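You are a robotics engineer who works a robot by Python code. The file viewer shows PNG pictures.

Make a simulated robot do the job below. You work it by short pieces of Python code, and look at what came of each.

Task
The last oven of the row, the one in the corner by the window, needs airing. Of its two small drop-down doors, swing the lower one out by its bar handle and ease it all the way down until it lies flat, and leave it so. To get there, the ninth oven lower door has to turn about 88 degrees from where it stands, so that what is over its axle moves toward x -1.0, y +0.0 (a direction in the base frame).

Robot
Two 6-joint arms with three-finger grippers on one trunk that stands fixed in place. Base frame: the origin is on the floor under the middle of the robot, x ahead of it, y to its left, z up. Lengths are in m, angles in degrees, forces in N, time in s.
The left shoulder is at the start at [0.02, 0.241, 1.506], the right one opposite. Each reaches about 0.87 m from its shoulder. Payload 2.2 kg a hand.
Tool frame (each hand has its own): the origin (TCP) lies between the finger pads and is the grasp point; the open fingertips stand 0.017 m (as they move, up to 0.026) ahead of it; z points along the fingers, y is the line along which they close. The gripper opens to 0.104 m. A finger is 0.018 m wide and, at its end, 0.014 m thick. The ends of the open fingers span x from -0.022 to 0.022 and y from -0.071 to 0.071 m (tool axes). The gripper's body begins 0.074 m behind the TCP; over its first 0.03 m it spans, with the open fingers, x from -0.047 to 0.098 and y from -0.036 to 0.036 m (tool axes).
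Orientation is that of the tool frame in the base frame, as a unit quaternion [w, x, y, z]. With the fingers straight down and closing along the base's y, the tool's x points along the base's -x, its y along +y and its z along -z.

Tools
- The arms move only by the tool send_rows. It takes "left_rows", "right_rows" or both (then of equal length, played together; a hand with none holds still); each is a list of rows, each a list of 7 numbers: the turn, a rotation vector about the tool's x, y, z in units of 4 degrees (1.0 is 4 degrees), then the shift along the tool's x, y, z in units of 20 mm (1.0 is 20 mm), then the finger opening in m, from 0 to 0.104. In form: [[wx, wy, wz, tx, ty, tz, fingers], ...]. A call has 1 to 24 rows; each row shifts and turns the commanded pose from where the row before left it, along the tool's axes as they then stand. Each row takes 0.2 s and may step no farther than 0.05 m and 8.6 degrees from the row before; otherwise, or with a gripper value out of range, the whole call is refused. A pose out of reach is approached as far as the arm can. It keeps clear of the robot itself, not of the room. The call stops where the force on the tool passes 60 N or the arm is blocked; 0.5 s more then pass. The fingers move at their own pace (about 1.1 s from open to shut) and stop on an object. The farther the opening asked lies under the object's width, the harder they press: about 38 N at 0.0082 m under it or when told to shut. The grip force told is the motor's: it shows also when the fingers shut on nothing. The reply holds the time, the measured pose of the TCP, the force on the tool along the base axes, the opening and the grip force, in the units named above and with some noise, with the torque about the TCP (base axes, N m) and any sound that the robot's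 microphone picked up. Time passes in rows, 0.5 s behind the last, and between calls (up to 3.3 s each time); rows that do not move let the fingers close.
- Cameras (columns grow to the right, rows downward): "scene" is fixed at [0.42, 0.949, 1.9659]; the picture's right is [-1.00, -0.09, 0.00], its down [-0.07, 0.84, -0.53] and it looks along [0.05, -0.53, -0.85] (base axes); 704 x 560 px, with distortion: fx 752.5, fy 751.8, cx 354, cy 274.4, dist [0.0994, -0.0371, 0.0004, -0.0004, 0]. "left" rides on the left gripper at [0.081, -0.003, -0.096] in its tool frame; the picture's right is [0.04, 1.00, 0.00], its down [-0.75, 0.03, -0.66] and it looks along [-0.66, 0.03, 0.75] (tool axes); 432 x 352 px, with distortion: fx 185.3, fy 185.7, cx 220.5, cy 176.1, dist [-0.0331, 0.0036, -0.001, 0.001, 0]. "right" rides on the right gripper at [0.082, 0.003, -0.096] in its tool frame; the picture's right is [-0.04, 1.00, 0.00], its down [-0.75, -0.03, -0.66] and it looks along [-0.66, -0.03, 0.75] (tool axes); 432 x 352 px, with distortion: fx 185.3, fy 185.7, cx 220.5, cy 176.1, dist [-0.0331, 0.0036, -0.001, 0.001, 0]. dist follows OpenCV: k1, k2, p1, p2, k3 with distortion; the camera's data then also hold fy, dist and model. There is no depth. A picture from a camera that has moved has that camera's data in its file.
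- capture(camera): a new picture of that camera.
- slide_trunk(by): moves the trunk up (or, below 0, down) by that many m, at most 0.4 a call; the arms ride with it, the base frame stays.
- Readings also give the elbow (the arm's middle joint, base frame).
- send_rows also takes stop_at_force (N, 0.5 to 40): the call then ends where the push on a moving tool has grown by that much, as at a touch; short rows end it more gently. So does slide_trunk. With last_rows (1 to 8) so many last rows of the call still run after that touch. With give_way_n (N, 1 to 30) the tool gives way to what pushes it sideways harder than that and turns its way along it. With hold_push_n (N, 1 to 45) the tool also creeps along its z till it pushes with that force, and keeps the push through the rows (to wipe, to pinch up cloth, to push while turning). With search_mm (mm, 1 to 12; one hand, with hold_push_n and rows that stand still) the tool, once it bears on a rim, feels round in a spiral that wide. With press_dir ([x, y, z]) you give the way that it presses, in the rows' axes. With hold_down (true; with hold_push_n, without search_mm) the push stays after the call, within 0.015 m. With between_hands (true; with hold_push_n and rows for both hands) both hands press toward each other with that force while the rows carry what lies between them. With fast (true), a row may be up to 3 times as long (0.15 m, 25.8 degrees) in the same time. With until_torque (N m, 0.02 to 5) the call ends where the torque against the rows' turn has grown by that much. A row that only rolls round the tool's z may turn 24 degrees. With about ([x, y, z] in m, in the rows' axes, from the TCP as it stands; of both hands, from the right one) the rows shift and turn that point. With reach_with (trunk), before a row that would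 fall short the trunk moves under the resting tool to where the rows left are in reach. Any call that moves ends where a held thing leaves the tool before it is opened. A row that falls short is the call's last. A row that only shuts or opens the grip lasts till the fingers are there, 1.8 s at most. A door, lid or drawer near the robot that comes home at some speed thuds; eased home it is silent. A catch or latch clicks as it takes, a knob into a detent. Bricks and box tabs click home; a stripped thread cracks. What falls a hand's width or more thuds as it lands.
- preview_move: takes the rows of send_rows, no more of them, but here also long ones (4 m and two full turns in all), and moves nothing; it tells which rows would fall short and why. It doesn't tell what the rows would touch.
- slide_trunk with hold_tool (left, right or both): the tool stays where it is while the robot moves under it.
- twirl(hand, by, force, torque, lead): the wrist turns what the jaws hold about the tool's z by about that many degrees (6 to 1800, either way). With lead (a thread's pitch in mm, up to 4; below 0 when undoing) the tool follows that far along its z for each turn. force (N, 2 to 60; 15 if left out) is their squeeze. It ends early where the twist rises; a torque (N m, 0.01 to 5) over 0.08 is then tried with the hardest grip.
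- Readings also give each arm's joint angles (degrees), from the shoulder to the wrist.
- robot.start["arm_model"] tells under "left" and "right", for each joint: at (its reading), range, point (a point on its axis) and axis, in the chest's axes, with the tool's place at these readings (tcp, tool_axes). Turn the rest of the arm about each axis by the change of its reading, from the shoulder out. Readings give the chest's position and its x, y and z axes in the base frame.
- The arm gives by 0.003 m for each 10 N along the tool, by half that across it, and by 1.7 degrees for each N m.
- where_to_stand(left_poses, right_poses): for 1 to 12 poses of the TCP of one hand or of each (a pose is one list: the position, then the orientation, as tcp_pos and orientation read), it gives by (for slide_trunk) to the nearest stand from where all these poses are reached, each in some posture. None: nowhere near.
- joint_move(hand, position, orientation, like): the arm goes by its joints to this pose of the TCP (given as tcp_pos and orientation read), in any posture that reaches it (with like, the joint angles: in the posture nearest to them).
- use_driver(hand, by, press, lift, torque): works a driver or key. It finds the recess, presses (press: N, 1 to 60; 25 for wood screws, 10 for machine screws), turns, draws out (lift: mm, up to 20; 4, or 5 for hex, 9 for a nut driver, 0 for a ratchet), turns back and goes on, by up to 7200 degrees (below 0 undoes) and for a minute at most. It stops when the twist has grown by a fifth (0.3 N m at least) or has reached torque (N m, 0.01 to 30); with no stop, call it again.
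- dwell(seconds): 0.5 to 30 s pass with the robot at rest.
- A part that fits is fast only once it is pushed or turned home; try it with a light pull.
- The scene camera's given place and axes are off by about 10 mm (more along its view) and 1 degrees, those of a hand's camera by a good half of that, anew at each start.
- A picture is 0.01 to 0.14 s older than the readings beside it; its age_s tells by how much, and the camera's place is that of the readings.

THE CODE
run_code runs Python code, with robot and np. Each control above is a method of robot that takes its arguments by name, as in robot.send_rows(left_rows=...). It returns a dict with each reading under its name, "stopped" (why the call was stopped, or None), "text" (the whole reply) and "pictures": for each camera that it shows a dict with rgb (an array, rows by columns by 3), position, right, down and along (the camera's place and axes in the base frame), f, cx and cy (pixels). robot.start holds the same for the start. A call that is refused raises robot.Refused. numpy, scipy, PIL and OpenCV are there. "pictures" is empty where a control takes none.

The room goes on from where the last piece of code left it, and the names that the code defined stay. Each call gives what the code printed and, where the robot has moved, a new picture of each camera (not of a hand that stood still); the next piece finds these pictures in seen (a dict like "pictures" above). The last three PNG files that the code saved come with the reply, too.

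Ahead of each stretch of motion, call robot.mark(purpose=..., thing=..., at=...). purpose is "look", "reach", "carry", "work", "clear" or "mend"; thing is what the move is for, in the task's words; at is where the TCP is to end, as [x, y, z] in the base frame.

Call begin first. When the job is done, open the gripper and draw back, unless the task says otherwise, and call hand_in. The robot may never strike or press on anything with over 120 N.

Request:
begin()

```text
The code runs in /workdir/runs/start0.
t: 0.0
left_tcp_pos: [0.4093, 0.4901, 1.5019]
left_orientation: [0.001, 0.0, 1.0, 0.0]
left_ft_force: [0.0, -0.3, -0.7]
left_wrist_torque: [-0.02, -0.04, 0.04]
left_width: 0.104
left_finger_force: 0.0
left_joint angles: [-9.6, 137.5, 0.0, 91.1, 137.3, -79.4, 0.8]
left_elbow: [0.0961, 0.4718, 1.7486]
right_tcp_pos: [0.516, -0.241, 1.1165]
right_orientation: [0.0, -0.001, 1.0, 0.0]
right_ft_force: [-0.2, -0.2, -0.4]
right_wrist_torque: [0.01, -0.01, 0.02]
right_width: 0.104
right_finger_force: 0.1
right_joint angles: [29.5, 0.0, 0.0, 85.8, 0.0, -115.2, 0.0]
right_elbow: [0.2131, -0.2427, 1.2226]
trunk travel left (down, up): [-0.697, 0.044]
chest position: [0.0002, 0.0003, 1.5049]
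chest axes: [[1.0, 0.0, -0.0009], [0.0, 1.0, -0.0002], [0.0009, 0.0002, 1.0]]
at 0 s; pictures: scene, right, left
```

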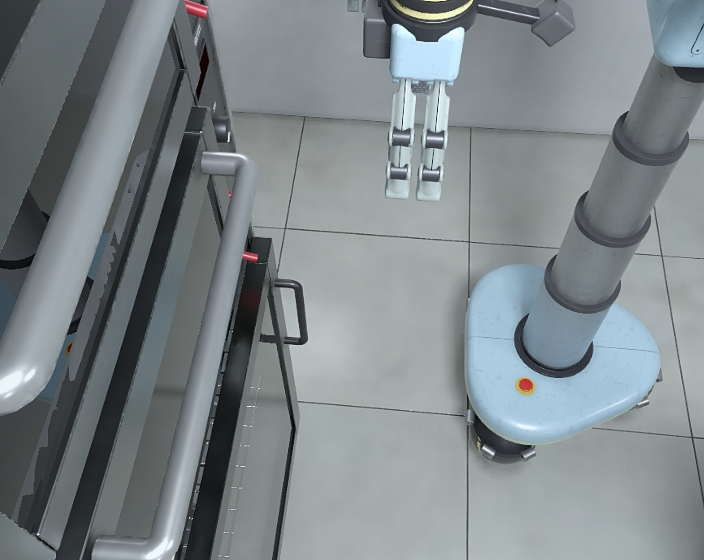

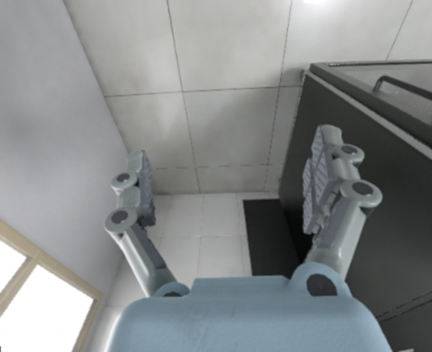

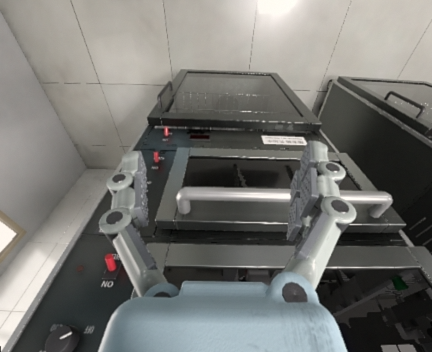

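```python
from PIL import Image
import json
s=robot.start
for k,v in s.items():
    if k not in('pictures',): print(k, v)
for n,p in s['pictures'].items():
    print(n,{k:v for k,v in p.items() if k!='rgb'})
    im=Image.fromarray(p['rgb']); f=2 if n=='scene' else 3
    im.resize((im.width*f,im.height*f),Image.LANCZOS).save(f'{n}0.png')
```

```text
stopped None
text t: 0.0
left_tcp_pos: [0.4093, 0.4901, 1.5019]
left_orientation: [0.001, 0.0, 1.0, 0.0]
left_ft_force: [0.0, -0.3, -0.7]
left_wrist_torque: [-0.02, -0.04, 0.04]
left_width: 0.104
left_finger_force: 0.0
left_joint angles: [-9.6, 137.5, 0.0, 91.1, 137.3, -79.4, 0.8]
left_elbow: [0.0961, 0.4718, 1.7486]
right_tcp_pos: [0.516, -0.241, 1.1165]
right_orientation: [0.0, -0.001, 1.0, 0.0]
right_ft_force: [-0.2, -0.2, -0.4]
right_wrist_torque: [0.01, -0.01, 0.02]
right_width: 0.104
right_finger_force: 0.1
right_joint angles: [29.5, 0.0, 0.0, 85.8, 0.0, -115.2, 0.0]
right_elbow: [0.2131, -0.2427, 1.2226]
trunk travel left (down, up): [-0.697, 0.044]
chest position: [0.0002, 0.0003, 1.5049]
chest axes: [[1.0, 0.0, -0.0009], [0.0, 1.0, -0.0002], [0.0009, 0.0002, 1.0]]
t 0.0
left_tcp_pos [0.4093, 0.4901, 1.5019]
left_orientation [0.001, 0.0, 1.0, 0.0]
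left_ft_force [0.0, -0.3, -0.7]
left_wrist_torque [-0.02, -0.04, 0.04]
left_width 0.104
left_finger_force 0.0
left_joint angles [-9.6, 137.5, 0.0, 91.1, 137.3, -79.4, 0.8]
left_elbow [0.0961, 0.4718, 1.7486]
right_tcp_pos [0.516, -0.241, 1.1165]
right_orientation [0.0, -0.001, 1.0, 0.0]
right_ft_force [-0.2, -0.2, -0.4]
right_wrist_torque [0.01, -0.01, 0.02]
right_width 0.104
right_finger_force 0.1
right_joint angles [29.5, 0.0, 0.0, 85.8, 0.0, -115.2, 0.0]
right_elbow [0.2131, -0.2427, 1.2226]
trunk travel left (down, up) [-0.697, 0.044]
chest position [0.0002, 0.0003, 1.5049]
chest axes [[1.0, 0.0, -0.0009], [0.0, 1.0, -0.0002], [0.0009, 0.0002, 1.0]]
arm_model {'left': {'at': [-9.62, 137.49, 0.0, 91.14, 137.32, -79.4, 0.84], 'range': [[-66.0, 170.0], [-23.0, 147.0], [0.0, 0.0], [2.0, 144.0], [-164.0, 164.0], [-115.0, 115.0], [-172.0, 172.0]], 'point': [[0.0195, 0.17, 0.0003], [0.0195, 0.241, 0.0003], [0.0321, 0.3105, 0.0751], [0.0917, 0.4728, 0.2447], [0.1957, 0.492, 0.2483], [0.4075, 0.4891, 0.2093], [0.4077, 0.4892, 0.1543]], 'axis': [[0.0, -1.0, -0.0002], [0.986, 0.0, -0.1668], [0.0, 0.0, 0.0], [-0.1127, 0.7373, -0.6661], [-0.9834, 0.0134, 0.1812], [-0.0138, -0.9999, -0.0008], [-0.0029, -0.0007, 1.0]], 'slides': [False, False, False, False, False, False, False], 'tcp': [0.4081, 0.4893, -0.0029], 'tool_axes': [[-1.0, -0.0008, -0.0029], [-0.0008, 1.0, 0.0007], [0.0029, 0.0007, -1.0]]}, 'right': {'at': [29.47, 0.0, 0.0, 85.77, 0.0, -115.17, 0.0], 'range': [[-66.0, 170.0], [-23.0, 147.0], [0.0, 0.0], [2.0, 144.0], [-164.0, 164.0], [-115.0, 115.0], [-172.0, 172.0]], 'point': [[0.0195, -0.1704, 0.0002], [0.0195, -0.2414, 0.0002], [0.0702, -0.2414, -0.0894], [0.2149, -0.2414, -0.2835], [0.3196, -0.2414, -0.2678], [0.5144, -0.2414, -0.1759], [0.5145, -0.2414, -0.2309]], 'axis':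 [[0.0, -1.0, -0.0002], [-0.8704, 0.0001, -0.4923], [0.0, 0.0, 0.0], [0.0, -1.0, -0.0002], [0.9044, -0.0001, 0.4267], [0.0, -1.0, -0.0001], [0.0016, 0.0001, -1.0]], 'slides': [False, False, False, False, False, False, False], 'tcp': [0.5147, -0.2414, -0.3881], 'tool_axes': [[-1.0, 0.0, -0.0016], [0.0, 1.0, 0.0001], [0.0016, 0.0001, -1.0]]}}
scene {'position': array([0.42  , 0.949 , 1.9659]), 'right': array([-0.9963, -0.0861,  0.    ]), 'down': array([-0.0729,  0.8432, -0.5327]), 'along': array([ 0.0459, -0.5307, -0.8463]), 'f': 752.5, 'cx': 354.0, 'cy': 274.4, 'fy': 751.8, 'dist': array([ 0.0994, -0.0371,  0.0004, -0.0004,  0.    ]), 'model': 'radial', 'age_s': 0.045}
right {'position': array([ 0.4356, -0.2399,  1.2126]), 'right': array([ 4.080e-02,  9.992e-01, -8.000e-04]), 'down': array([ 0.7543, -0.0303,  0.6559]), 'along': array([ 0.6552, -0.0274, -0.7549]), 'f': 185.3, 'cx': 220.5, 'cy': 176.1, 'fy': 185.7, 'dist': array([-0.0331,  0.0036, -0.001 ,  0.001 ,  0.    ]), 'model': 'radial', 'age_s': 0.041}
left {'position': array([0.3284, 0.4857, 1.5976]), 'right': array([-0.0418,  0.9992,  0.    ]), 'down': array([0.7528, 0.0315, 0.6575]), 'along': array([ 0.6569,  0.0275, -0.7535]), 'f': 185.3, 'cx': 220.5, 'cy': 176.1, 'fy': 185.7, 'dist': array([-0.0331,  0.0036, -0.001 ,  0.001 ,  0.    ]), 'model': 'radial', 'age_s': 0.04}
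at 0 s; pictures: scene0.png, right0.png, left0.png
```

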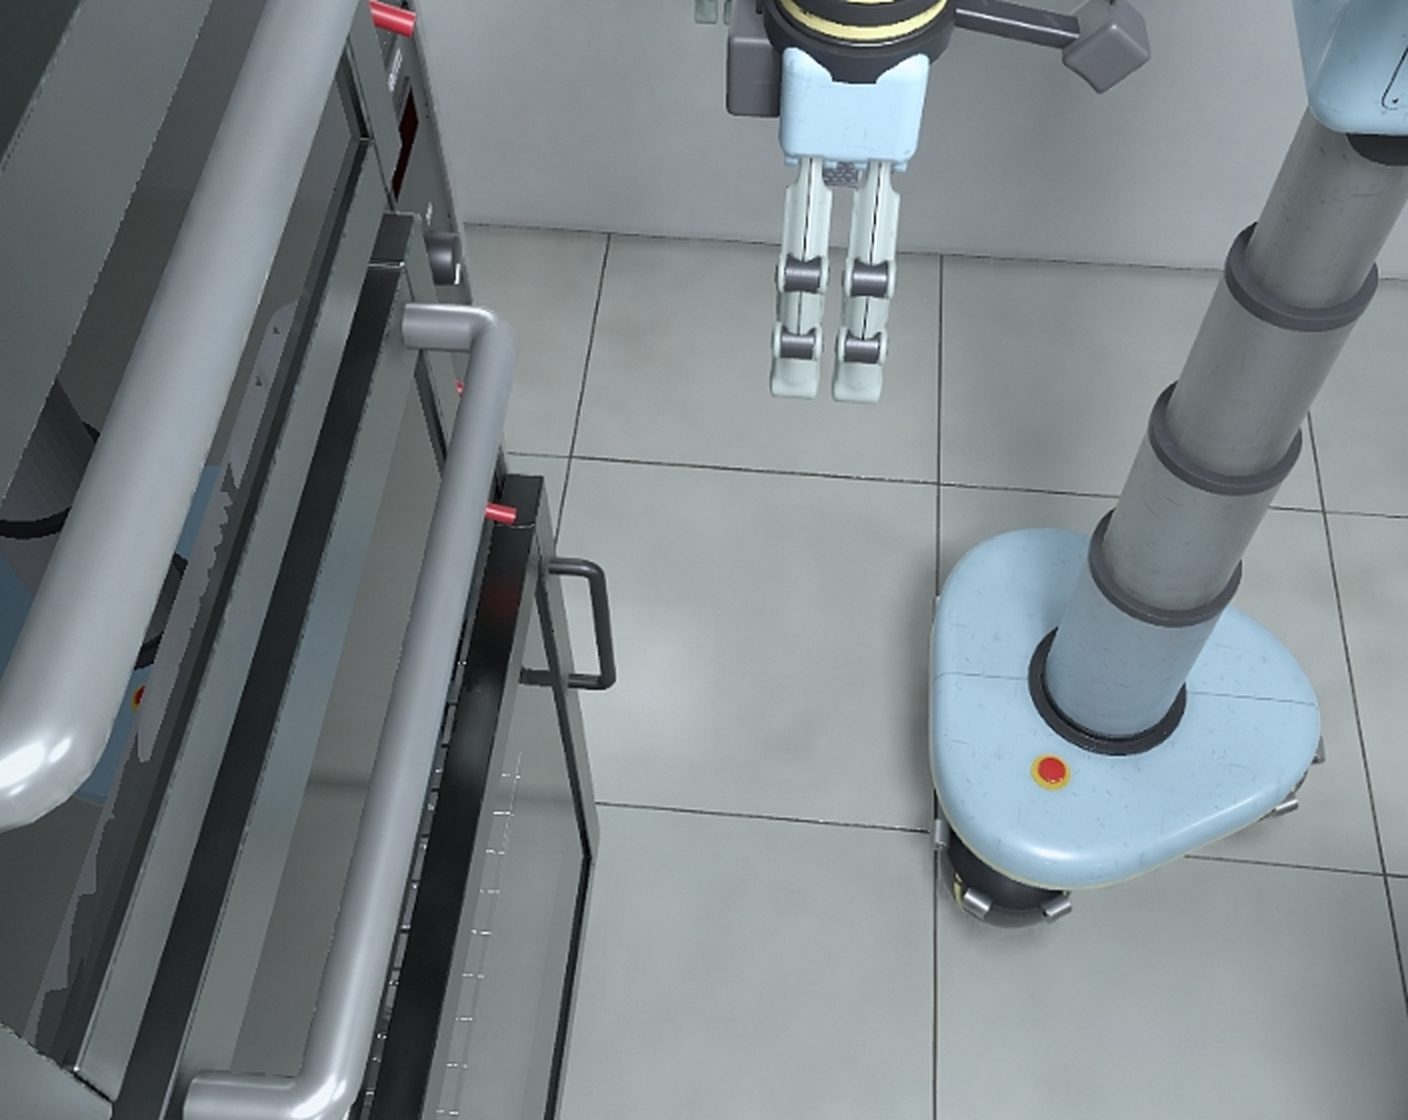

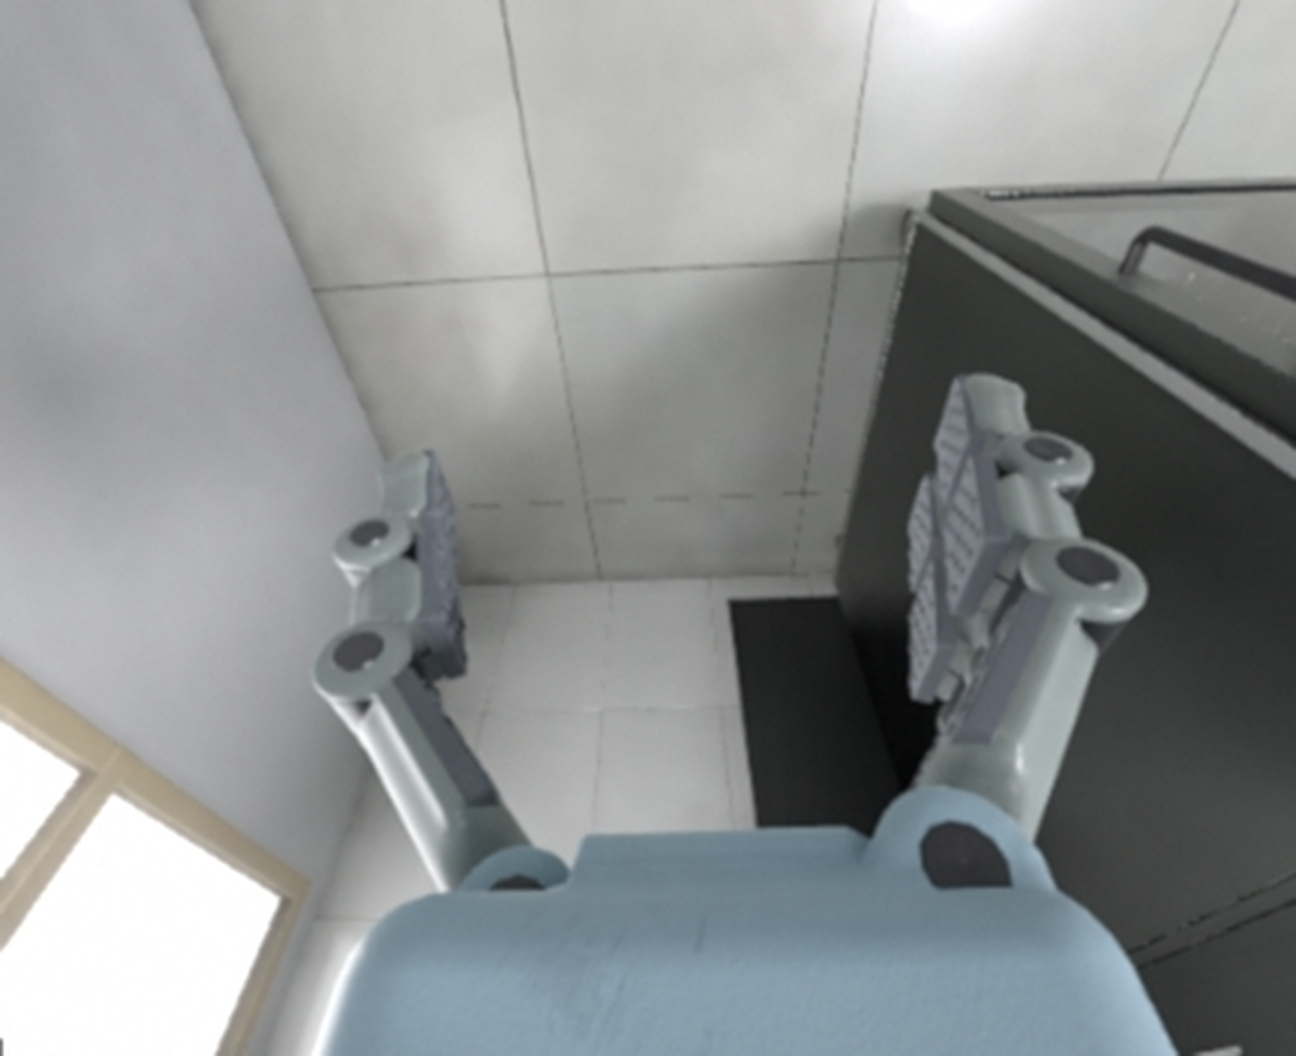

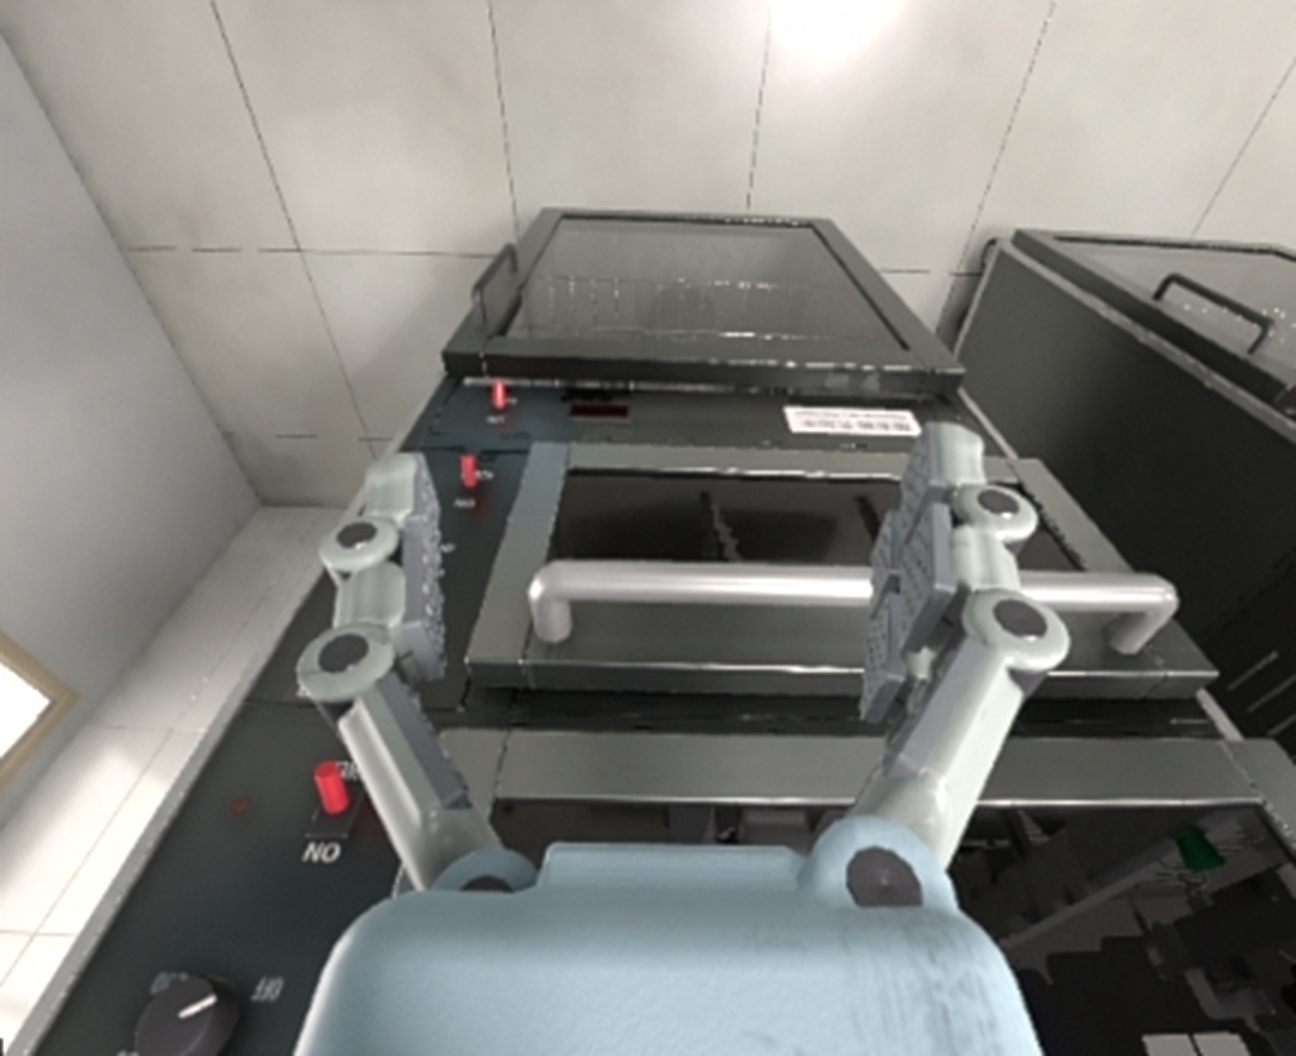

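```python
import cv2
from scipy.spatial.transform import Rotation as Rot
def ray(p,u,v):
    K=np.array([[p['f'],0,p['cx']],[0,p.get('fy',p['f']),p['cy']],[0,0,1]])
    x,y=cv2.undistortPoints(np.array([[[u,v]]],float),K,np.array(p['dist'],float))[0,0]
    d=x*np.array(p['right'])+y*np.array(p['down'])+np.array(p['along'])
    return np.array(p['position']),d/np.linalg.norm(d)
def proj(p,X):
    X=np.atleast_2d(X)-np.array(p['position'])
    c=np.stack([X@np.array(p[k]) for k in('right','down','along')],1)
    K=np.array([[p['f'],0,p['cx']],[0,p.get('fy',p['f']),p['cy']],[0,0,1]])
    return cv2.projectPoints(c,np.zeros(3),np.zeros(3),K,np.array(p['dist'],float))[0][:,0]
def tri(*rs):
    A=np.zeros((3,3));b=np.zeros(3)
    for o,d in rs:
        M=np.eye(3)-np.outer(d,d);A+=M;b+=M@o
    X=np.linalg.solve(A,b)
    return X.round(4),[round(float(np.linalg.norm(np.cross(X-o,d))),4) for o,d in rs]
def plane(r,ax,val):
    o,d=r;return (o+d*(val-o[ax])/d[ax]).round(4)
P0=s['pictures'];S=P0['scene'];L=P0['left'];Rr=P0['right']
def z2(u,v,f): return ((u+.5)/f-.5,(v+.5)/f-.5)
pairs={'bar -y corner':((495,330),(552,582)),'bar +y corner':((325,1100),(1158,595)),
'foot -y':((408,327),(552,630)),'foot +y':((190,1098),(1128,640)),
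'door top front -y':((418,214),(468,660)),'door top back -y':((385,213),(470,686)),
'big door top front':((542,477),(444,351)),
'red1':((514,516),(499,383)),'red3':((412,22),(327,768))}
for k,(a,b) in pairs.items():
    print(k,tri(ray(S,*z2(*a,2)),ray(L,*z2(*b,3))))
def crop(p,box,f,name):
    im=Image.fromarray(p['rgb']).crop(box); im.resize((im.width*f,im.height*f),Image.BICUBIC).save(name)
crop(S,(130,60,330,300),5,'a.png');crop(L,(130,120,290,260),8,'b.png');crop(L,(280,120,432,260),8,'c.png')
```

```text
bar -y corner (array([0.581 , 0.4312, 1.3538]), [0.0064, 0.0064])
bar +y corner (array([0.5813, 0.8262, 1.3544]), [0.0031, 0.0031])
foot -y (array([0.6289, 0.4284, 1.3514]), [0.0088, 0.0088])
foot +y (array([0.6291, 0.8309, 1.357 ]), [0.0002, 0.0002])
door top front -y (array([0.626 , 0.3783, 1.382 ]), [0.0068, 0.0068])
door top back -y (array([0.6427, 0.3805, 1.3877]), [0.0099, 0.0099])
big door top front (array([0.6299, 0.2202, 0.9093]), [0.0062, 0.0062])
red1 (array([0.6334, 0.308 , 0.9829]), [0.0079, 0.0079])
red3 (array([0.625 , 0.3209, 1.4568]), [0.0056, 0.0056])
at 0 s; pictures: a.png, b.png, c.png
```

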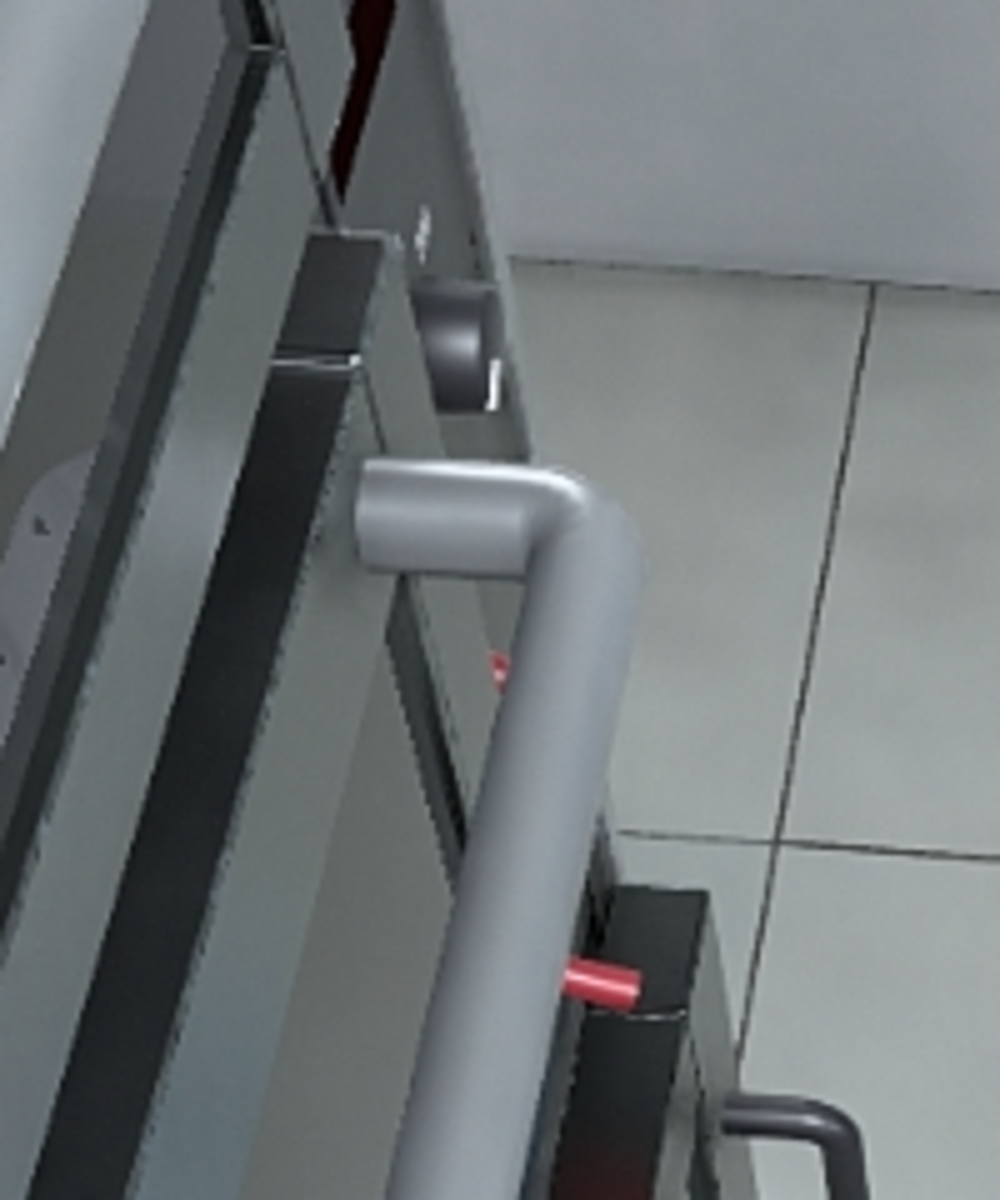

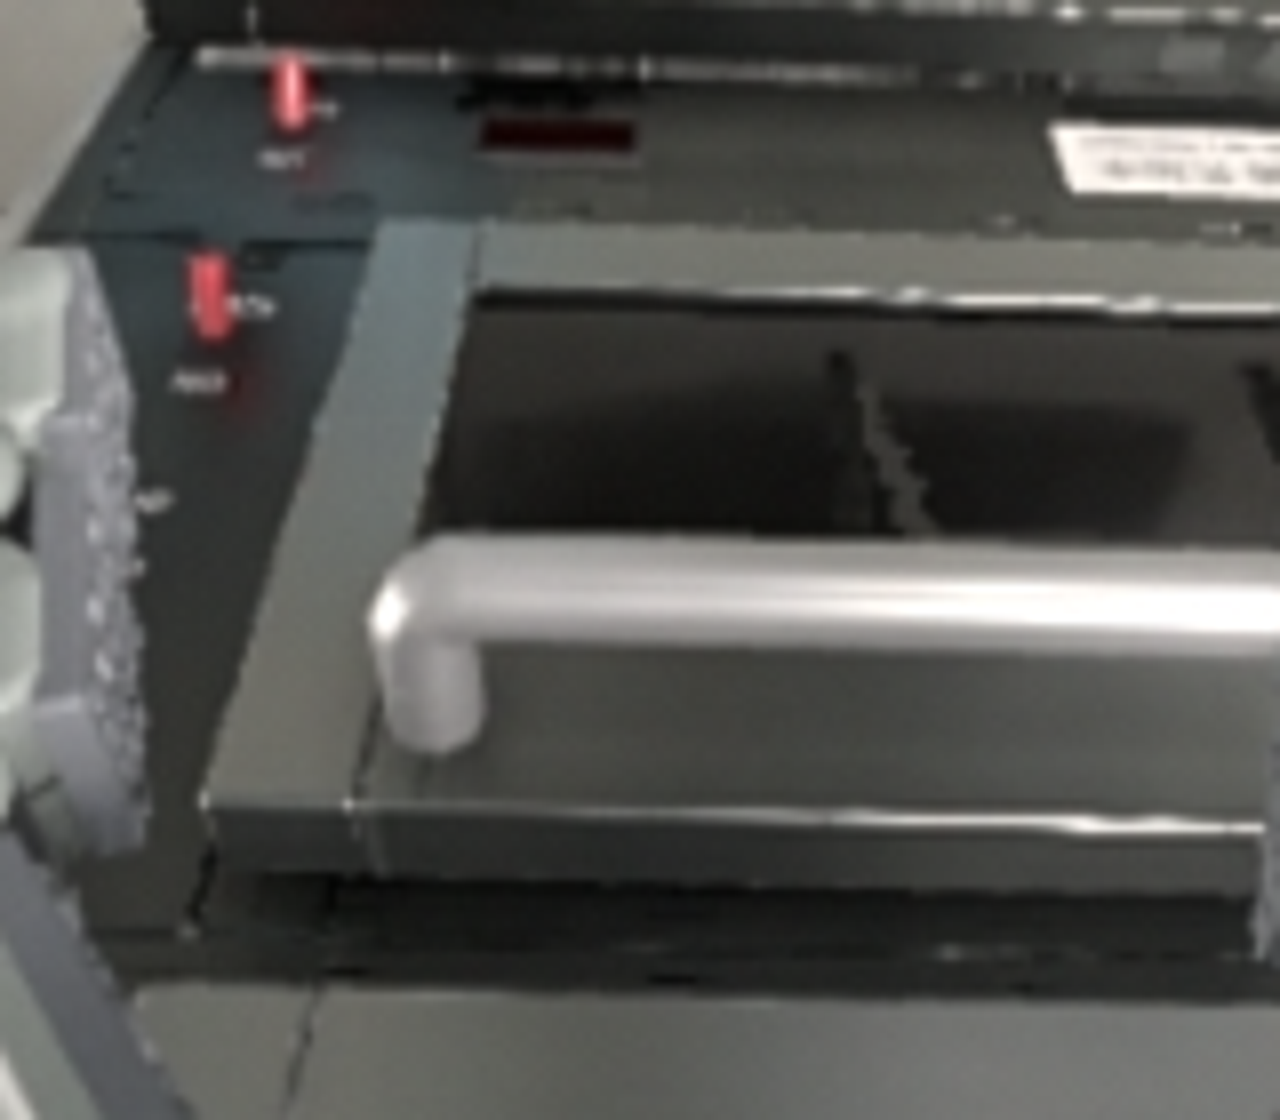

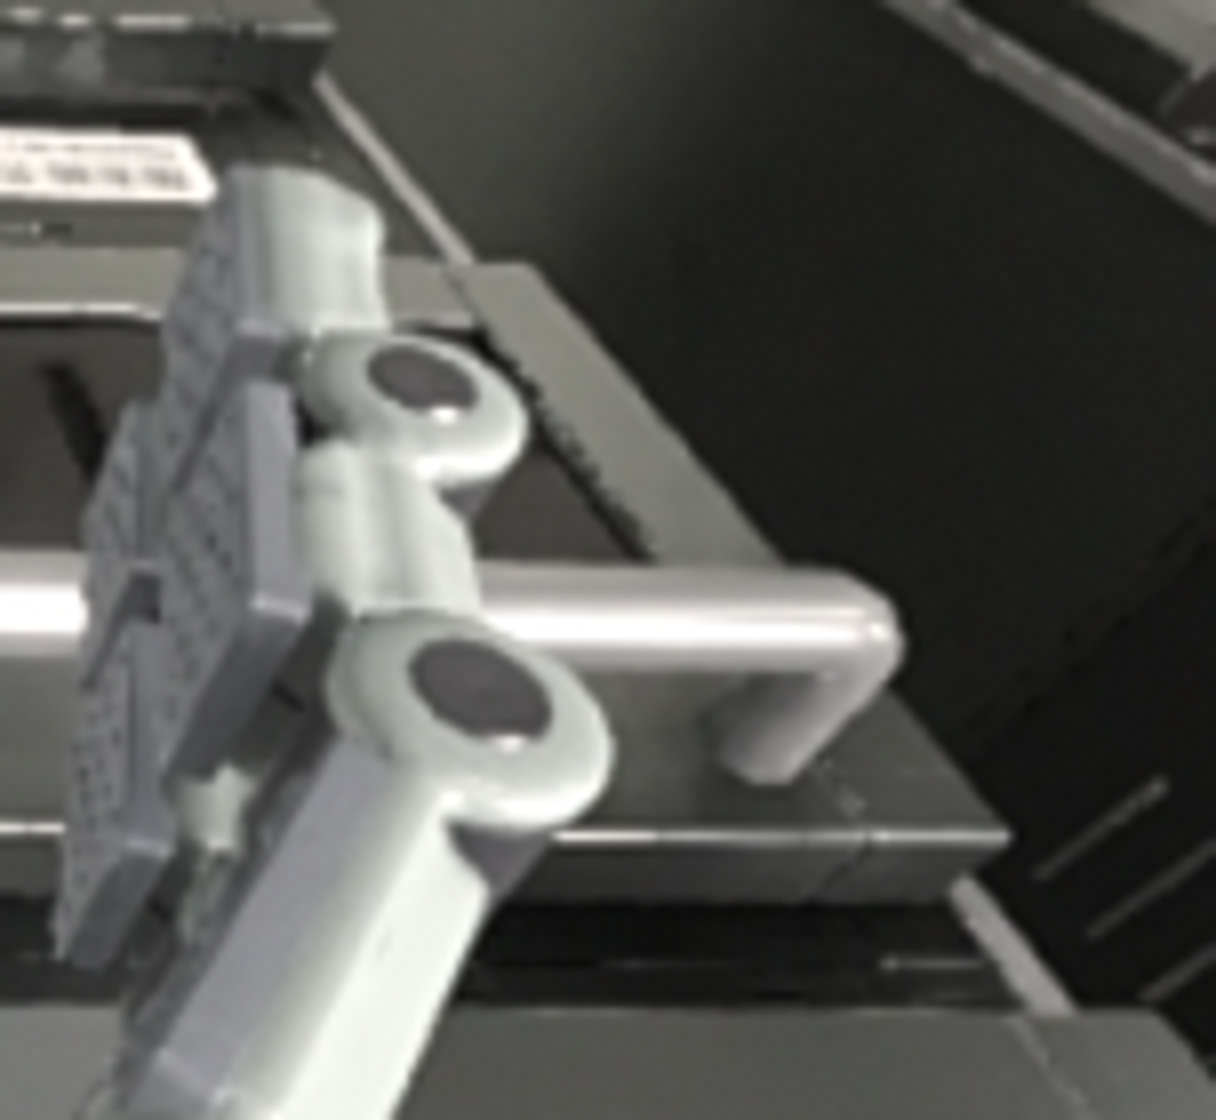

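```python
for nm,uv in dict(bl=(177,147.3),br=(345.5,152.6),tl=(155.1,219.5),tr=(405.8,223.9),upper_bot=(146.5,242.8)).items():
    print(nm,plane(ray(L,*uv),0,0.627))
# bar diameter
for u,v1,v2 in[(230,186.7,200.5)]:
    o,d1=ray(L,u,v1);o,d2=ray(L,u,v2);print('dia',np.arccos(d1@d2)*np.linalg.norm(plane(ray(L,u,(v1+v2)/2),0,.581)-o))
o,d1=ray(S,220,151.7);o,d2=ray(S,220,174);print('dia',np.arccos(d1@d2)*np.linalg.norm(np.array([.605,.43,1.354])-o))
from scipy.optimize import least_squares
AM=s['arm_model']['left'];q0=np.array(AM['at']);rng=np.array(AM['range']);idx=[0,1,3,4,5,6]
def fk(q,cz=1.5049):
    R=np.eye(3);t=np.zeros(3);pts=[]
    for i in range(7):
        p=np.array(AM['point'][i]);pts.append(R@p+t)
        a=np.array(AM['axis'][i])
        if not a.any():continue
        Ri=Rot.from_rotvec(a/np.linalg.norm(a)*np.radians(q[i]-q0[i])).as_matrix()
        t=t+R@(p-Ri@p);R=R@Ri
    c=np.array([0,0,cz])
    return R@np.array(AM['tcp'])+t+c,R@np.array(AM['tool_axes']).T,np.array(pts)+c
def ik(p,R,seed,cz):
    def f(x):
        q=np.zeros(7);q[idx]=x;pp,RR,_=fk(q,cz)
        return np.r_[pp-p,0.2*Rot.from_matrix(RR@R.T).as_rotvec()]*100
    r=least_squares(f,np.clip(np.array(seed,float)[idx],rng[idx,0]+.1,rng[idx,1]-.1),bounds=(rng[idx,0],rng[idx,1]),max_nfev=60)
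    q=np.zeros(7);q[idx]=r.x;return q,np.linalg.norm(r.fun)/100
def Ry(a):return Rot.from_euler('y',a,degrees=True).as_matrix()
def Rz(a):return Rot.from_euler('z',a,degrees=True).as_matrix()
def graspR(tilt,yaw,sg):
    B=np.array([[0,sg,0],[0,0,sg],[1,0,0]],float).T
    return Ry(tilt)@Rz(yaw)@B
np.set_printoptions(suppress=True,precision=4,linewidth=160)
H=np.array([0.637,0,1.10])
for tilt,yaw,y,cz in[(25,20,.50,1.38),(30,20,.50,1.42),(30,15,.49,1.42),(30,25,.51,1.38)]:
    print(tilt,yaw,y,cz)
    G=np.array([.579,y,1.355]);R0=graspR(tilt,yaw,1);q=np.array([40,30,0,90,0,-60,90.])
    for th in range(0,91,15):
        p=H+Ry(-th)@(G-H);q,e=ik(p,Ry(-th)@R0,q,cz);print('  ',th,p.round(3),q.round(0),round(e,4),fk(q,cz)[2][3].round(2))
```

```text
bl [0.627  0.3702 1.1328]
br [0.627  0.882  1.1276]
tl [0.627  0.373  1.3871]
tr [0.627  0.8765 1.3858]
upper_bot [0.627  0.3707 1.4354]
dia 0.025778917507425014
dia 0.02334181775563149
25 20 0.5 1.38
   0 [0.579 0.5   1.355] [ 37.  46.   0. 111.  21. -83. -72.] 0.0 [0.19 0.49 1.21]
   15 [0.515 0.5   1.331] [ -3.  90.   0. 126.   8. -58.  -7.] 0.0053 [0.05 0.58 1.38]
   30 [0.459 0.5   1.292] [-25.  90.   0. 131. -31. -72.  24.] 0.0271 [0.05 0.58 1.37]
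   45 [0.416 0.5   1.239] [-45.  90.   0. 126. -59. -85.  48.] 0.007 [0.04 0.58 1.36]
   60 [0.387 0.5   1.177] [ -30.   47.    0.  112. -100.  -61.   58.] 0.0 [-0.07  0.49  1.16]
   75 [0.376 0.5   1.11 ] [ -18.   29.    0.   89. -130.  -70.   83.] 0.0 [-0.04  0.41  1.09]
   90 [0.382 0.5   1.042] [   1.   20.    0.   53. -143.  -94.  104.] 0.0 [0.06 0.36 1.06]
30 20 0.5 1.42
   0 [0.579 0.5   1.355] [ 34.  45.   0. 110.  21. -84. -73.] 0.0 [0.18 0.48 1.24]
   15 [0.515 0.5   1.331] [ -7.  90.   0. 125.   9. -56.  -8.] 0.0015 [0.05 0.58 1.42]
   30 [0.459 0.5   1.292] [-29.  90.   0. 130. -30. -70.  24.] 0.0217 [0.05 0.58 1.41]
   45 [0.416 0.5   1.239] [-44.  83.   0. 125. -61. -75.  44.] 0.0 [0.01 0.58 1.37]
   60 [0.387 0.5   1.177] [ -30.   43.    0.  108. -104.  -56.   59.] 0.0 [-0.08  0.48  1.19]
   75 [0.376 0.5   1.11 ] [ -18.   27.    0.   83. -133.  -69.   85.] 0.0 [-0.04  0.4   1.12]
   90 [0.382 0.5   1.042] [   4.   18.    0.   42. -145.  -97.  107.] 0.0 [0.08 0.35 1.1 ]
30 15 0.49 1.42
   0 [0.579 0.49  1.355] [ 34.  47.   0. 110.  28. -82. -73.] 0.0 [0.17 0.49 1.24]
   15 [0.515 0.49  1.331] [ -7.  90.   0. 125.  10. -52.  -9.] 0.0083 [0.05 0.58 1.42]
   30 [0.459 0.49  1.292] [-30.  90.   0. 129. -34. -67.  26.] 0.0282 [0.05 0.58 1.41]
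   45 [0.416 0.49  1.239] [-50.  90.   0. 124. -63. -79.  50.] 0.003 [0.04 0.58 1.4 ]
   60 [0.387 0.49  1.177] [ -31.   45.    0.  108. -109.  -55.   63.] 0.0 [-0.08  0.48  1.2 ]
   75 [0.376 0.49  1.11 ] [ -18.   28.    0.   82. -138.  -70.   88.] 0.0 [-0.04  0.4   1.12]
   90 [0.382 0.49  1.042] [   6.   19.    0.   38. -150. -100.  108.] 0.0 [0.08 0.35 1.1 ]
30 25 0.51 1.38
   0 [0.579 0.51  1.355] [ 42.  41.   0. 108.  14. -91. -77.] 0.0 [0.21 0.47 1.21]
   15 [0.515 0.51  1.331] [  8.  76.   0. 125.  16. -67. -30.] 0.0 [0.06 0.57 1.3 ]
   30 [0.459 0.51  1.292] [-20.  90.   0. 132. -20. -74.  16.] 0.0243 [0.05 0.58 1.37]
   45 [0.416 0.51  1.239] [-42.  90.   0. 129. -50. -86.  42.] 0.0112 [0.04 0.58 1.36]
   60 [0.387 0.51  1.177] [-32.  50.   0. 116. -89. -62.  48.] 0.0 [-0.07  0.51  1.18]
   75 [0.376 0.51  1.11 ] [ -21.   31.    0.   94. -121.  -66.   76.] 0.0 [-0.06  0.42  1.09]
   90 [0.382 0.51  1.042] [  -3.   20.    0.   62. -137.  -86.   99.] 0.0 [0.03 0.36 1.06]
at 0 s; pictures: none, as the robot has not moved
```

```python
H=np.array([0.637,0,1.135])
res=[]
for tilt in(20,30,40):
 for yaw in(0,15,25):
  for y in(.485,):
   for cz in(1.40,1.45,1.505):
    G=np.array([.577,y,1.357]);R0=graspR(tilt,yaw,1);q=np.array([37,46,0,110,21,-83,-72.]);Q=[];E=[]
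    for th in range(0,91,10):
        p=H+Ry(-th)@(G-H);q,e=ik(p,Ry(-th)@R0,q,cz);Q.append(q);E.append(e)
    Q=np.array(Q)
    print(tilt,yaw,y,cz,'err %.3f q2max %.0f elbow %.0f-%.0f q5 %.0f..%.0f q6 %.0f..%.0f step %.0f'%(max(E),Q[:,1].max(),Q[:,3].min(),Q[:,3].max(),Q[:,4].min(),Q[:,4].max(),Q[:,5].min(),Q[:,5].max(),abs(np.diff(Q,axis=0)).max()))
```

```text
20 0 0.485 1.4 err 0.040 q2max 90 elbow 20-120 q5 -162..50 q6 -115..-29 step 55
20 0 0.485 1.45 err 0.031 q2max 90 elbow 15-117 q5 -162..46 q6 -115..-27 step 72
20 0 0.485 1.505 err 0.065 q2max 90 elbow 11-114 q5 -164..42 q6 -114..-23 step 73
20 15 0.485 1.4 err 0.013 q2max 90 elbow 41-127 q5 -149..25 q6 -102..-53 step 45
20 15 0.485 1.45 err 0.014 q2max 90 elbow 11-125 q5 -150..21 q6 -115..-49 step 53
20 15 0.485 1.505 err 0.048 q2max 63 elbow 11-120 q5 -153..16 q6 -111..-40 step 51
20 25 0.485 1.4 err 0.000 q2max 71 elbow 50-130 q5 -141..8 q6 -95..-54 step 31
20 25 0.485 1.45 err 0.001 q2max 58 elbow 11-126 q5 -143..5 q6 -113..-50 step 50
20 25 0.485 1.505 err 0.035 q2max 49 elbow 11-121 q5 -144..1 q6 -109..-44 step 32
30 0 0.485 1.4 err 0.054 q2max 90 elbow 44-123 q5 -161..52 q6 -96..-35 step 49
30 0 0.485 1.45 err 0.036 q2max 90 elbow 16-119 q5 -164..51 q6 -111..-29 step 50
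30 0 0.485 1.505 err 0.043 q2max 90 elbow 12-116 q5 -164..48 q6 -109..-24 step 64
30 15 0.485 1.4 err 0.025 q2max 90 elbow 56-130 q5 -148..28 q6 -88..-52 step 46
30 15 0.485 1.45 err 0.010 q2max 90 elbow 30-127 q5 -152..26 q6 -101..-48 step 52
30 15 0.485 1.505 err 0.027 q2max 73 elbow 11-123 q5 -153..23 q6 -107..-42 step 39
30 25 0.485 1.4 err 0.003 q2max 90 elbow 62-133 q5 -140..12 q6 -92..-53 step 41
30 25 0.485 1.45 err 0.000 q2max 67 elbow 42-129 q5 -144..9 q6 -93..-49 step 29
30 25 0.485 1.505 err 0.016 q2max 53 elbow 11-124 q5 -145..6 q6 -106..-44 step 42
40 0 0.485 1.4 err 0.064 q2max 90 elbow 59-127 q5 -158..60 q6 -90..-42 step 51
40 0 0.485 1.45 err 0.050 q2max 90 elbow 37-122 q5 -164..56 q6 -94..-36 step 54
40 0 0.485 1.505 err 0.027 q2max 90 elbow 20-117 q5 -164..49 q6 -101..-30 step 59
40 15 0.485 1.4 err 0.031 q2max 90 elbow 68-132 q5 -145..34 q6 -99..-51 step 44
40 15 0.485 1.45 err 0.020 q2max 90 elbow 50-129 q5 -151..31 q6 -92..-46 step 49
40 15 0.485 1.505 err 0.006 q2max 90 elbow 11-125 q5 -156..25 q6 -103..-40 step 49
40 25 0.485 1.4 err 0.008 q2max 90 elbow 73-134 q5 -137..16 q6 -102..-51 step 43
40 25 0.485 1.45 err 0.000 q2max 78 elbow 57-131 q5 -142..13 q6 -97..-47 step 35
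40 25 0.485 1.505 err 0.000 q2max 59 elbow 26-126 q5 -147..9 q6 -94..-44 step 39
at 0 s; pictures: none, as the robot has not moved
```

```python
def quat(R):
    x,y,z,w=Rot.from_matrix(R).as_quat();return [float(w),float(x),float(y),float(z)]
def q2R(q):return Rot.from_quat([q[1],q[2],q[3],q[0]]).as_matrix()
G=np.array([.578,.485,1.357]);R0=graspR(28,26,1)
for cz in (1.44,1.455,1.47):
  for Hh in([.637,0,1.135],[.647,0,1.125],[.63,0,1.15]):
    Hh=np.array(Hh);q=np.array([37,46,0,110,21,-83,-72.]);Q=[];E=[]
    for th in range(0,91,10):
        p=Hh+Ry(-th)@(G-Hh);q,e=ik(p,Ry(-th)@R0,q,cz);Q.append(q);E.append(e)
    Q=np.array(Q)
    print(cz,Hh,'err %.3f q2max %.0f elbow %.0f-%.0f q5 %.0f..%.0f q6 %.0f..%.0f step %.0f'%(max(E),Q[:,1].max(),Q[:,3].min(),Q[:,3].max(),Q[:,4].min(),Q[:,4].max(),Q[:,5].min(),Q[:,5].max(),abs(np.diff(Q,axis=0)).max()))
print(robot.where_to_stand(left_poses=[list(map(float,H+Ry(-th)@(G-H)))+quat(Ry(-th)@R0) for th in range(0,91,10)])['text'])
cz=1.45
PG=G-0.085*R0[:,2];qp,e=ik(PG,R0,[37,46,0,110,21,-83,-72.],cz);print(PG,qp,e)
for a in np.linspace(0,1,11):
    q=q0+(qp-q0)*a;p,R,pts=fk(q,cz)
    tips=np.array([p+R@np.array(v) for v in([.022,.071,.02],[-.022,.071,.02],[.022,-.071,.02],[-.022,-.071,.02],[.11,0,-.09])])
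    print(round(a,1),p.round(3),'z',R[:,2].round(2),'maxx',tips[:,0].max().round(3),'elbow',pts[3].round(2),'wrist',pts[5].round(2))
```

```text
1.44 [0.637 0.    1.135] err 0.000 q2max 65 elbow 45-129 q5 -142..7 q6 -93..-50 step 28
1.44 [0.647 0.    1.125] err 0.000 q2max 65 elbow 34-129 q5 -143..7 q6 -98..-50 step 34
1.44 [0.63 0.   1.15] err 0.000 q2max 63 elbow 53-129 q5 -141..7 q6 -88..-50 step 26
1.455 [0.637 0.    1.135] err 0.000 q2max 60 elbow 37-128 q5 -143..6 q6 -97..-49 step 31
1.455 [0.647 0.    1.125] err 0.000 q2max 60 elbow 15-128 q5 -144..6 q6 -107..-48 step 48
1.455 [0.63 0.   1.15] err 0.000 q2max 59 elbow 46-127 q5 -142..6 q6 -91..-48 step 26
1.47 [0.637 0.    1.135] err 0.000 q2max 57 elbow 24-126 q5 -144..5 q6 -102..-47 step 39
1.47 [0.647 0.    1.125] err 0.009 q2max 57 elbow 11-126 q5 -144..5 q6 -107..-47 step 47
1.47 [0.63 0.   1.15] err 0.000 q2max 56 elbow 38-126 q5 -143..5 q6 -95..-47 step 30
by: -0.1
[0.5105 0.4477 1.3929] [ 28.8498  41.6662   0.     128.2384  10.063  -98.1986 -66.8876] 3.7229906797840005e-15
0.0 [0.408 0.489 1.447] z [ 0.  0. -1.] maxx 0.43 elbow [0.09 0.47 1.69] wrist [0.41 0.49 1.66]
0.1 [0.388 0.525 1.415] z [ 0.    0.05 -1.  ] maxx 0.423 elbow [0.07 0.51 1.66] wrist [0.39 0.51 1.63]
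0.2 [0.379 0.549 1.382] z [ 0.03  0.1  -0.99] maxx 0.425 elbow [0.06 0.54 1.61] wrist [0.37 0.53 1.59]
0.3 [0.38  0.563 1.351] z [ 0.08  0.15 -0.98] maxx 0.437 elbow [0.05 0.57 1.56] wrist [0.36 0.53 1.56]
0.4 [0.392 0.566 1.325] z [ 0.17  0.2  -0.96] maxx 0.458 elbow [0.04 0.58 1.51] wrist [0.36 0.52 1.53]
0.5 [0.412 0.559 1.308] z [ 0.27  0.25 -0.93] maxx 0.483 elbow [0.05 0.58 1.45] wrist [0.35 0.51 1.51]
0.6 [0.437 0.544 1.302] z [ 0.4   0.29 -0.87] maxx 0.511 elbow [0.06 0.58 1.4 ] wrist [0.35 0.48 1.49]
0.7 [0.464 0.523 1.308] z [ 0.52  0.33 -0.79] maxx 0.537 elbow [0.08 0.56 1.35] wrist [0.35 0.45 1.48]
0.8 [0.488 0.498 1.327] z [ 0.64  0.36 -0.68] maxx 0.557 elbow [0.11 0.54 1.31] wrist [0.35 0.42 1.47]
0.9 [0.504 0.472 1.356] z [ 0.73  0.4  -0.55] maxx 0.568 elbow [0.14 0.51 1.27] wrist [0.35 0.39 1.47]
1.0 [0.511 0.448 1.393] z [ 0.79  0.44 -0.42] maxx 0.568 elbow [0.17 0.47 1.24] wrist [0.34 0.35 1.48]
at 0 s; pictures: scene
```

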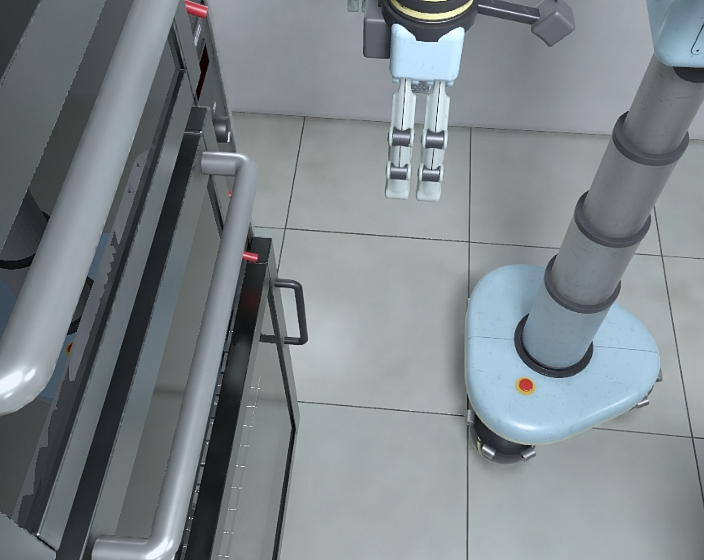

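```python
cz=1.435
PG=np.array([.488,.455,1.405]);qp,e=ik(PG,R0,[37,46,0,110,21,-83,-72.],cz);print(qp,e)
m=9
for a in np.linspace(0,1,41):
    p,R,pts=fk(q0+(qp-q0)*a,cz)
    tips=np.array([p+R@np.array(v) for v in([.022,.071,.02],[-.022,.071,.02],[.022,-.071,.02],[-.022,-.071,.02])])
    m=min(m,np.hypot(tips[:,0]-.581,tips[:,2]-1.355).min())
print('min dist to bar axis',m)
assert m>0.035
robot.mark(purpose='reach',thing='bar handle of the ninth oven lower door',at=PG.tolist())
r=robot.slide_trunk(by=-0.07);print(r['text'])
r=robot.joint_move(hand='left',position=PG.tolist(),orientation=quat(R0),like=qp.tolist());print(r['text'])
```

```text
[  30.3713   50.1923    0.      131.1908   18.2477 -100.9567  -61.3688] 1.2897501656030167e-14
min dist to bar axis 0.047359678006390855
t: 1.4
left_tcp_pos: [0.4082, 0.4891, 1.4318]
left_orientation: [0.001, 0.0, 1.0, 0.0]
left_ft_force: [0.0, -0.1, -0.5]
left_wrist_torque: [0.06, -0.02, -0.03]
left_width: 0.104
left_finger_force: 0.0
left_joint angles: [-9.3, 137.5, 0.0, 91.2, 137.3, -79.5, 0.9]
left_elbow: [0.092, 0.4709, 1.6808]
right_tcp_pos: [0.5161, -0.2416, 1.0473]
right_orientation: [0.001, -0.001, 1.0, 0.0]
right_ft_force: [0.9, 0.4, 0.2]
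right_wrist_torque: [0.0, 0.0, 0.01]
right_width: 0.104
right_finger_force: 0.1
right_joint angles: [29.6, 0.0, 0.0, 85.9, 0.0, -115.3, 0.0]
right_elbow: [0.218, -0.2392, 1.1504]
trunk travel left (down, up): [-0.627, 0.114]
chest position: [0.0011, -0.0003, 1.4343]
chest axes: [[1.0, 0.0, -0.0029], [0.0, 1.0, 0.0], [0.0029, 0.0, 1.0]]
t: 4.2
left_tcp_pos: [0.4894, 0.4544, 1.4034]
left_orientation: [0.219, 0.508, 0.674, 0.49]
left_ft_force: [0.0, 0.0, 0.1]
left_wrist_torque: [-0.04, 0.01, -0.01]
left_width: 0.104
left_finger_force: 0.1
left_joint angles: [-7.7, 129.7, 0.0, 131.4, 38.3, -57.2, 9.5]
left_elbow: [0.0837, 0.5056, 1.6472]
right_tcp_pos: [0.5149, -0.2416, 1.0467]
right_orientation: [0.0, -0.001, 1.0, 0.0]
right_ft_force: [0.7, 0.1, 0.5]
right_wrist_torque: [-0.02, -0.01, -0.02]
right_width: 0.104
right_finger_force: 0.0
right_joint angles: [29.5, 0.0, 0.0, 85.9, 0.0, -115.3, 0.0]
right_elbow: [0.218, -0.2392, 1.1504]
trunk travel left (down, up): [-0.627, 0.114]
chest position: [0.0014, -0.0002, 1.4342]
chest axes: [[1.0, 0.0, -0.0031], [0.0, 1.0, -0.0002], [0.0031, 0.0002, 1.0]]
at 4 s; pictures: scene, right, left
```

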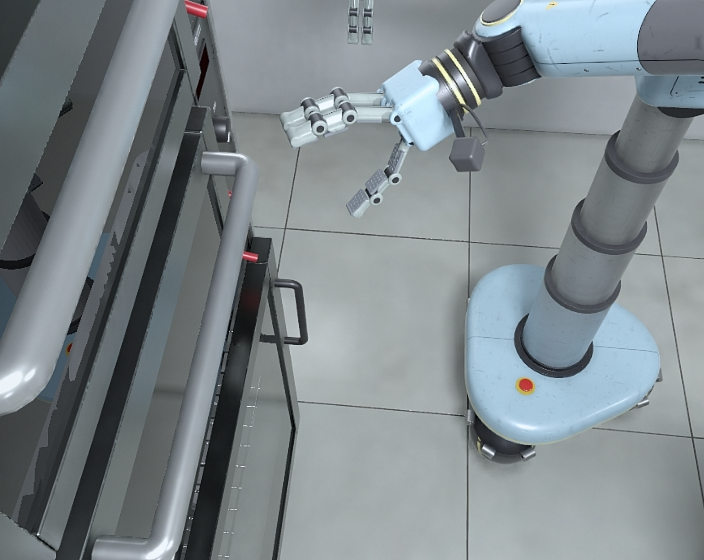

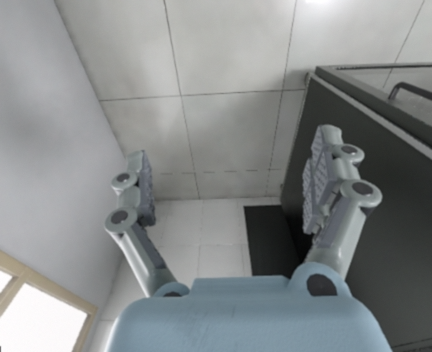

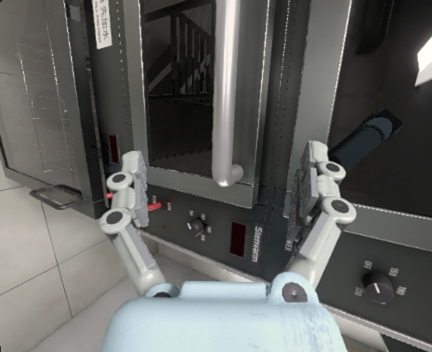

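```python
L1=seen['left'];S1=seen['scene'];r1=r
crop(L1,(90,0,320,260),5,'a.png');crop(L1,(130,130,290,230),8,'b.png');crop(S1,(260,50,500,240),5,'c.png')
qc=np.array(r['left_joint angles'])
for back in(0.11,0.085,0.07):
    T=G-back*R0[:,2];qt,e=ik(T,R0,qp,cz);print(back,T,qt.round(1))
    for a in np.linspace(0,1,7):
        p,R,pts=fk(qc+(qt-qc)*a,cz)
        tips=np.array([p+R@np.array(v) for v in([.022,.071,.02],[-.022,.071,.02],[.022,-.071,.02],[-.022,-.071,.02],[-.022,.052,.02],[-.022,-.052,.02])])
        print('   ',p.round(3),np.hypot(tips[:,0]-.581,tips[:,2]-1.355).min().round(3),tips[:,0].max().round(3))
print('elbow up on arc')
q=qc
for th in range(0,91,10):
    p=H+Ry(-th)@(G-H);q,e=ik(p,Ry(-th)@R0,q,cz);print(th,q.round(0),round(e,3))
```

```text
0.11 [0.4907 0.4368 1.4034] [  32.6   41.9    0.   132.    11.7 -104.9  -67.4]
    [0.487 0.454 1.406] 0.095 0.544
    [0.48  0.483 1.422] 0.097 0.534
    [0.474 0.502 1.427] 0.102 0.526
    [0.471 0.509 1.424] 0.103 0.523
    [0.473 0.501 1.416] 0.101 0.527
    [0.48  0.477 1.407] 0.097 0.536
    [0.491 0.437 1.403] 0.091 0.548
0.085 [0.5105 0.4477 1.3929] [  31.8   41.2    0.   127.9   10.6 -100.3  -68.4]
    [0.487 0.454 1.406] 0.095 0.544
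    [0.483 0.485 1.423] 0.094 0.537
    [0.479 0.507 1.428] 0.096 0.531
    [0.479 0.517 1.422] 0.095 0.531
    [0.484 0.512 1.411] 0.09 0.537
    [0.495 0.489 1.4  ] 0.083 0.551
    [0.511 0.448 1.393] 0.074 0.568
0.07 [0.5224 0.4543 1.3865] [ 31.5  40.6   0.  125.3  10.  -97.7 -69.1]
    [0.487 0.454 1.406] 0.095 0.544
    [0.485 0.486 1.424] 0.092 0.539
    [0.482 0.511 1.428] 0.092 0.534
    [0.483 0.523 1.422] 0.09 0.535
    [0.491 0.519 1.409] 0.083 0.544
    [0.504 0.497 1.395] 0.075 0.56
    [0.522 0.454 1.387] 0.065 0.58
elbow up on arc
0 [-29. 143.   0. 112.  29. -44.  28.] 0.0
10 [-28. 131.   0. 122.  11. -59.  35.] 0.0
20 [-31. 118.   0. 128.  -6. -72.  38.] 0.0
30 [-41. 114.   0. 130. -23. -85.  46.] 0.0
40 [ -59.  123.    0.  126.  -29. -105.   64.] 0.0
50 [ -66.  123.    0.  124.  -35. -111.   71.] 0.025
60 [ -66.  112.    0.  122.  -48. -106.   70.] 0.069
70 [ -66.  103.    0.  120.  -59. -100.   72.] 0.113
80 [-66.  97.   0. 117. -66. -95.  76.] 0.16
90 [-66.  94.   0. 116. -68. -92.  81.] 0.207
at 4 s; pictures: a.png, b.png, c.png
```

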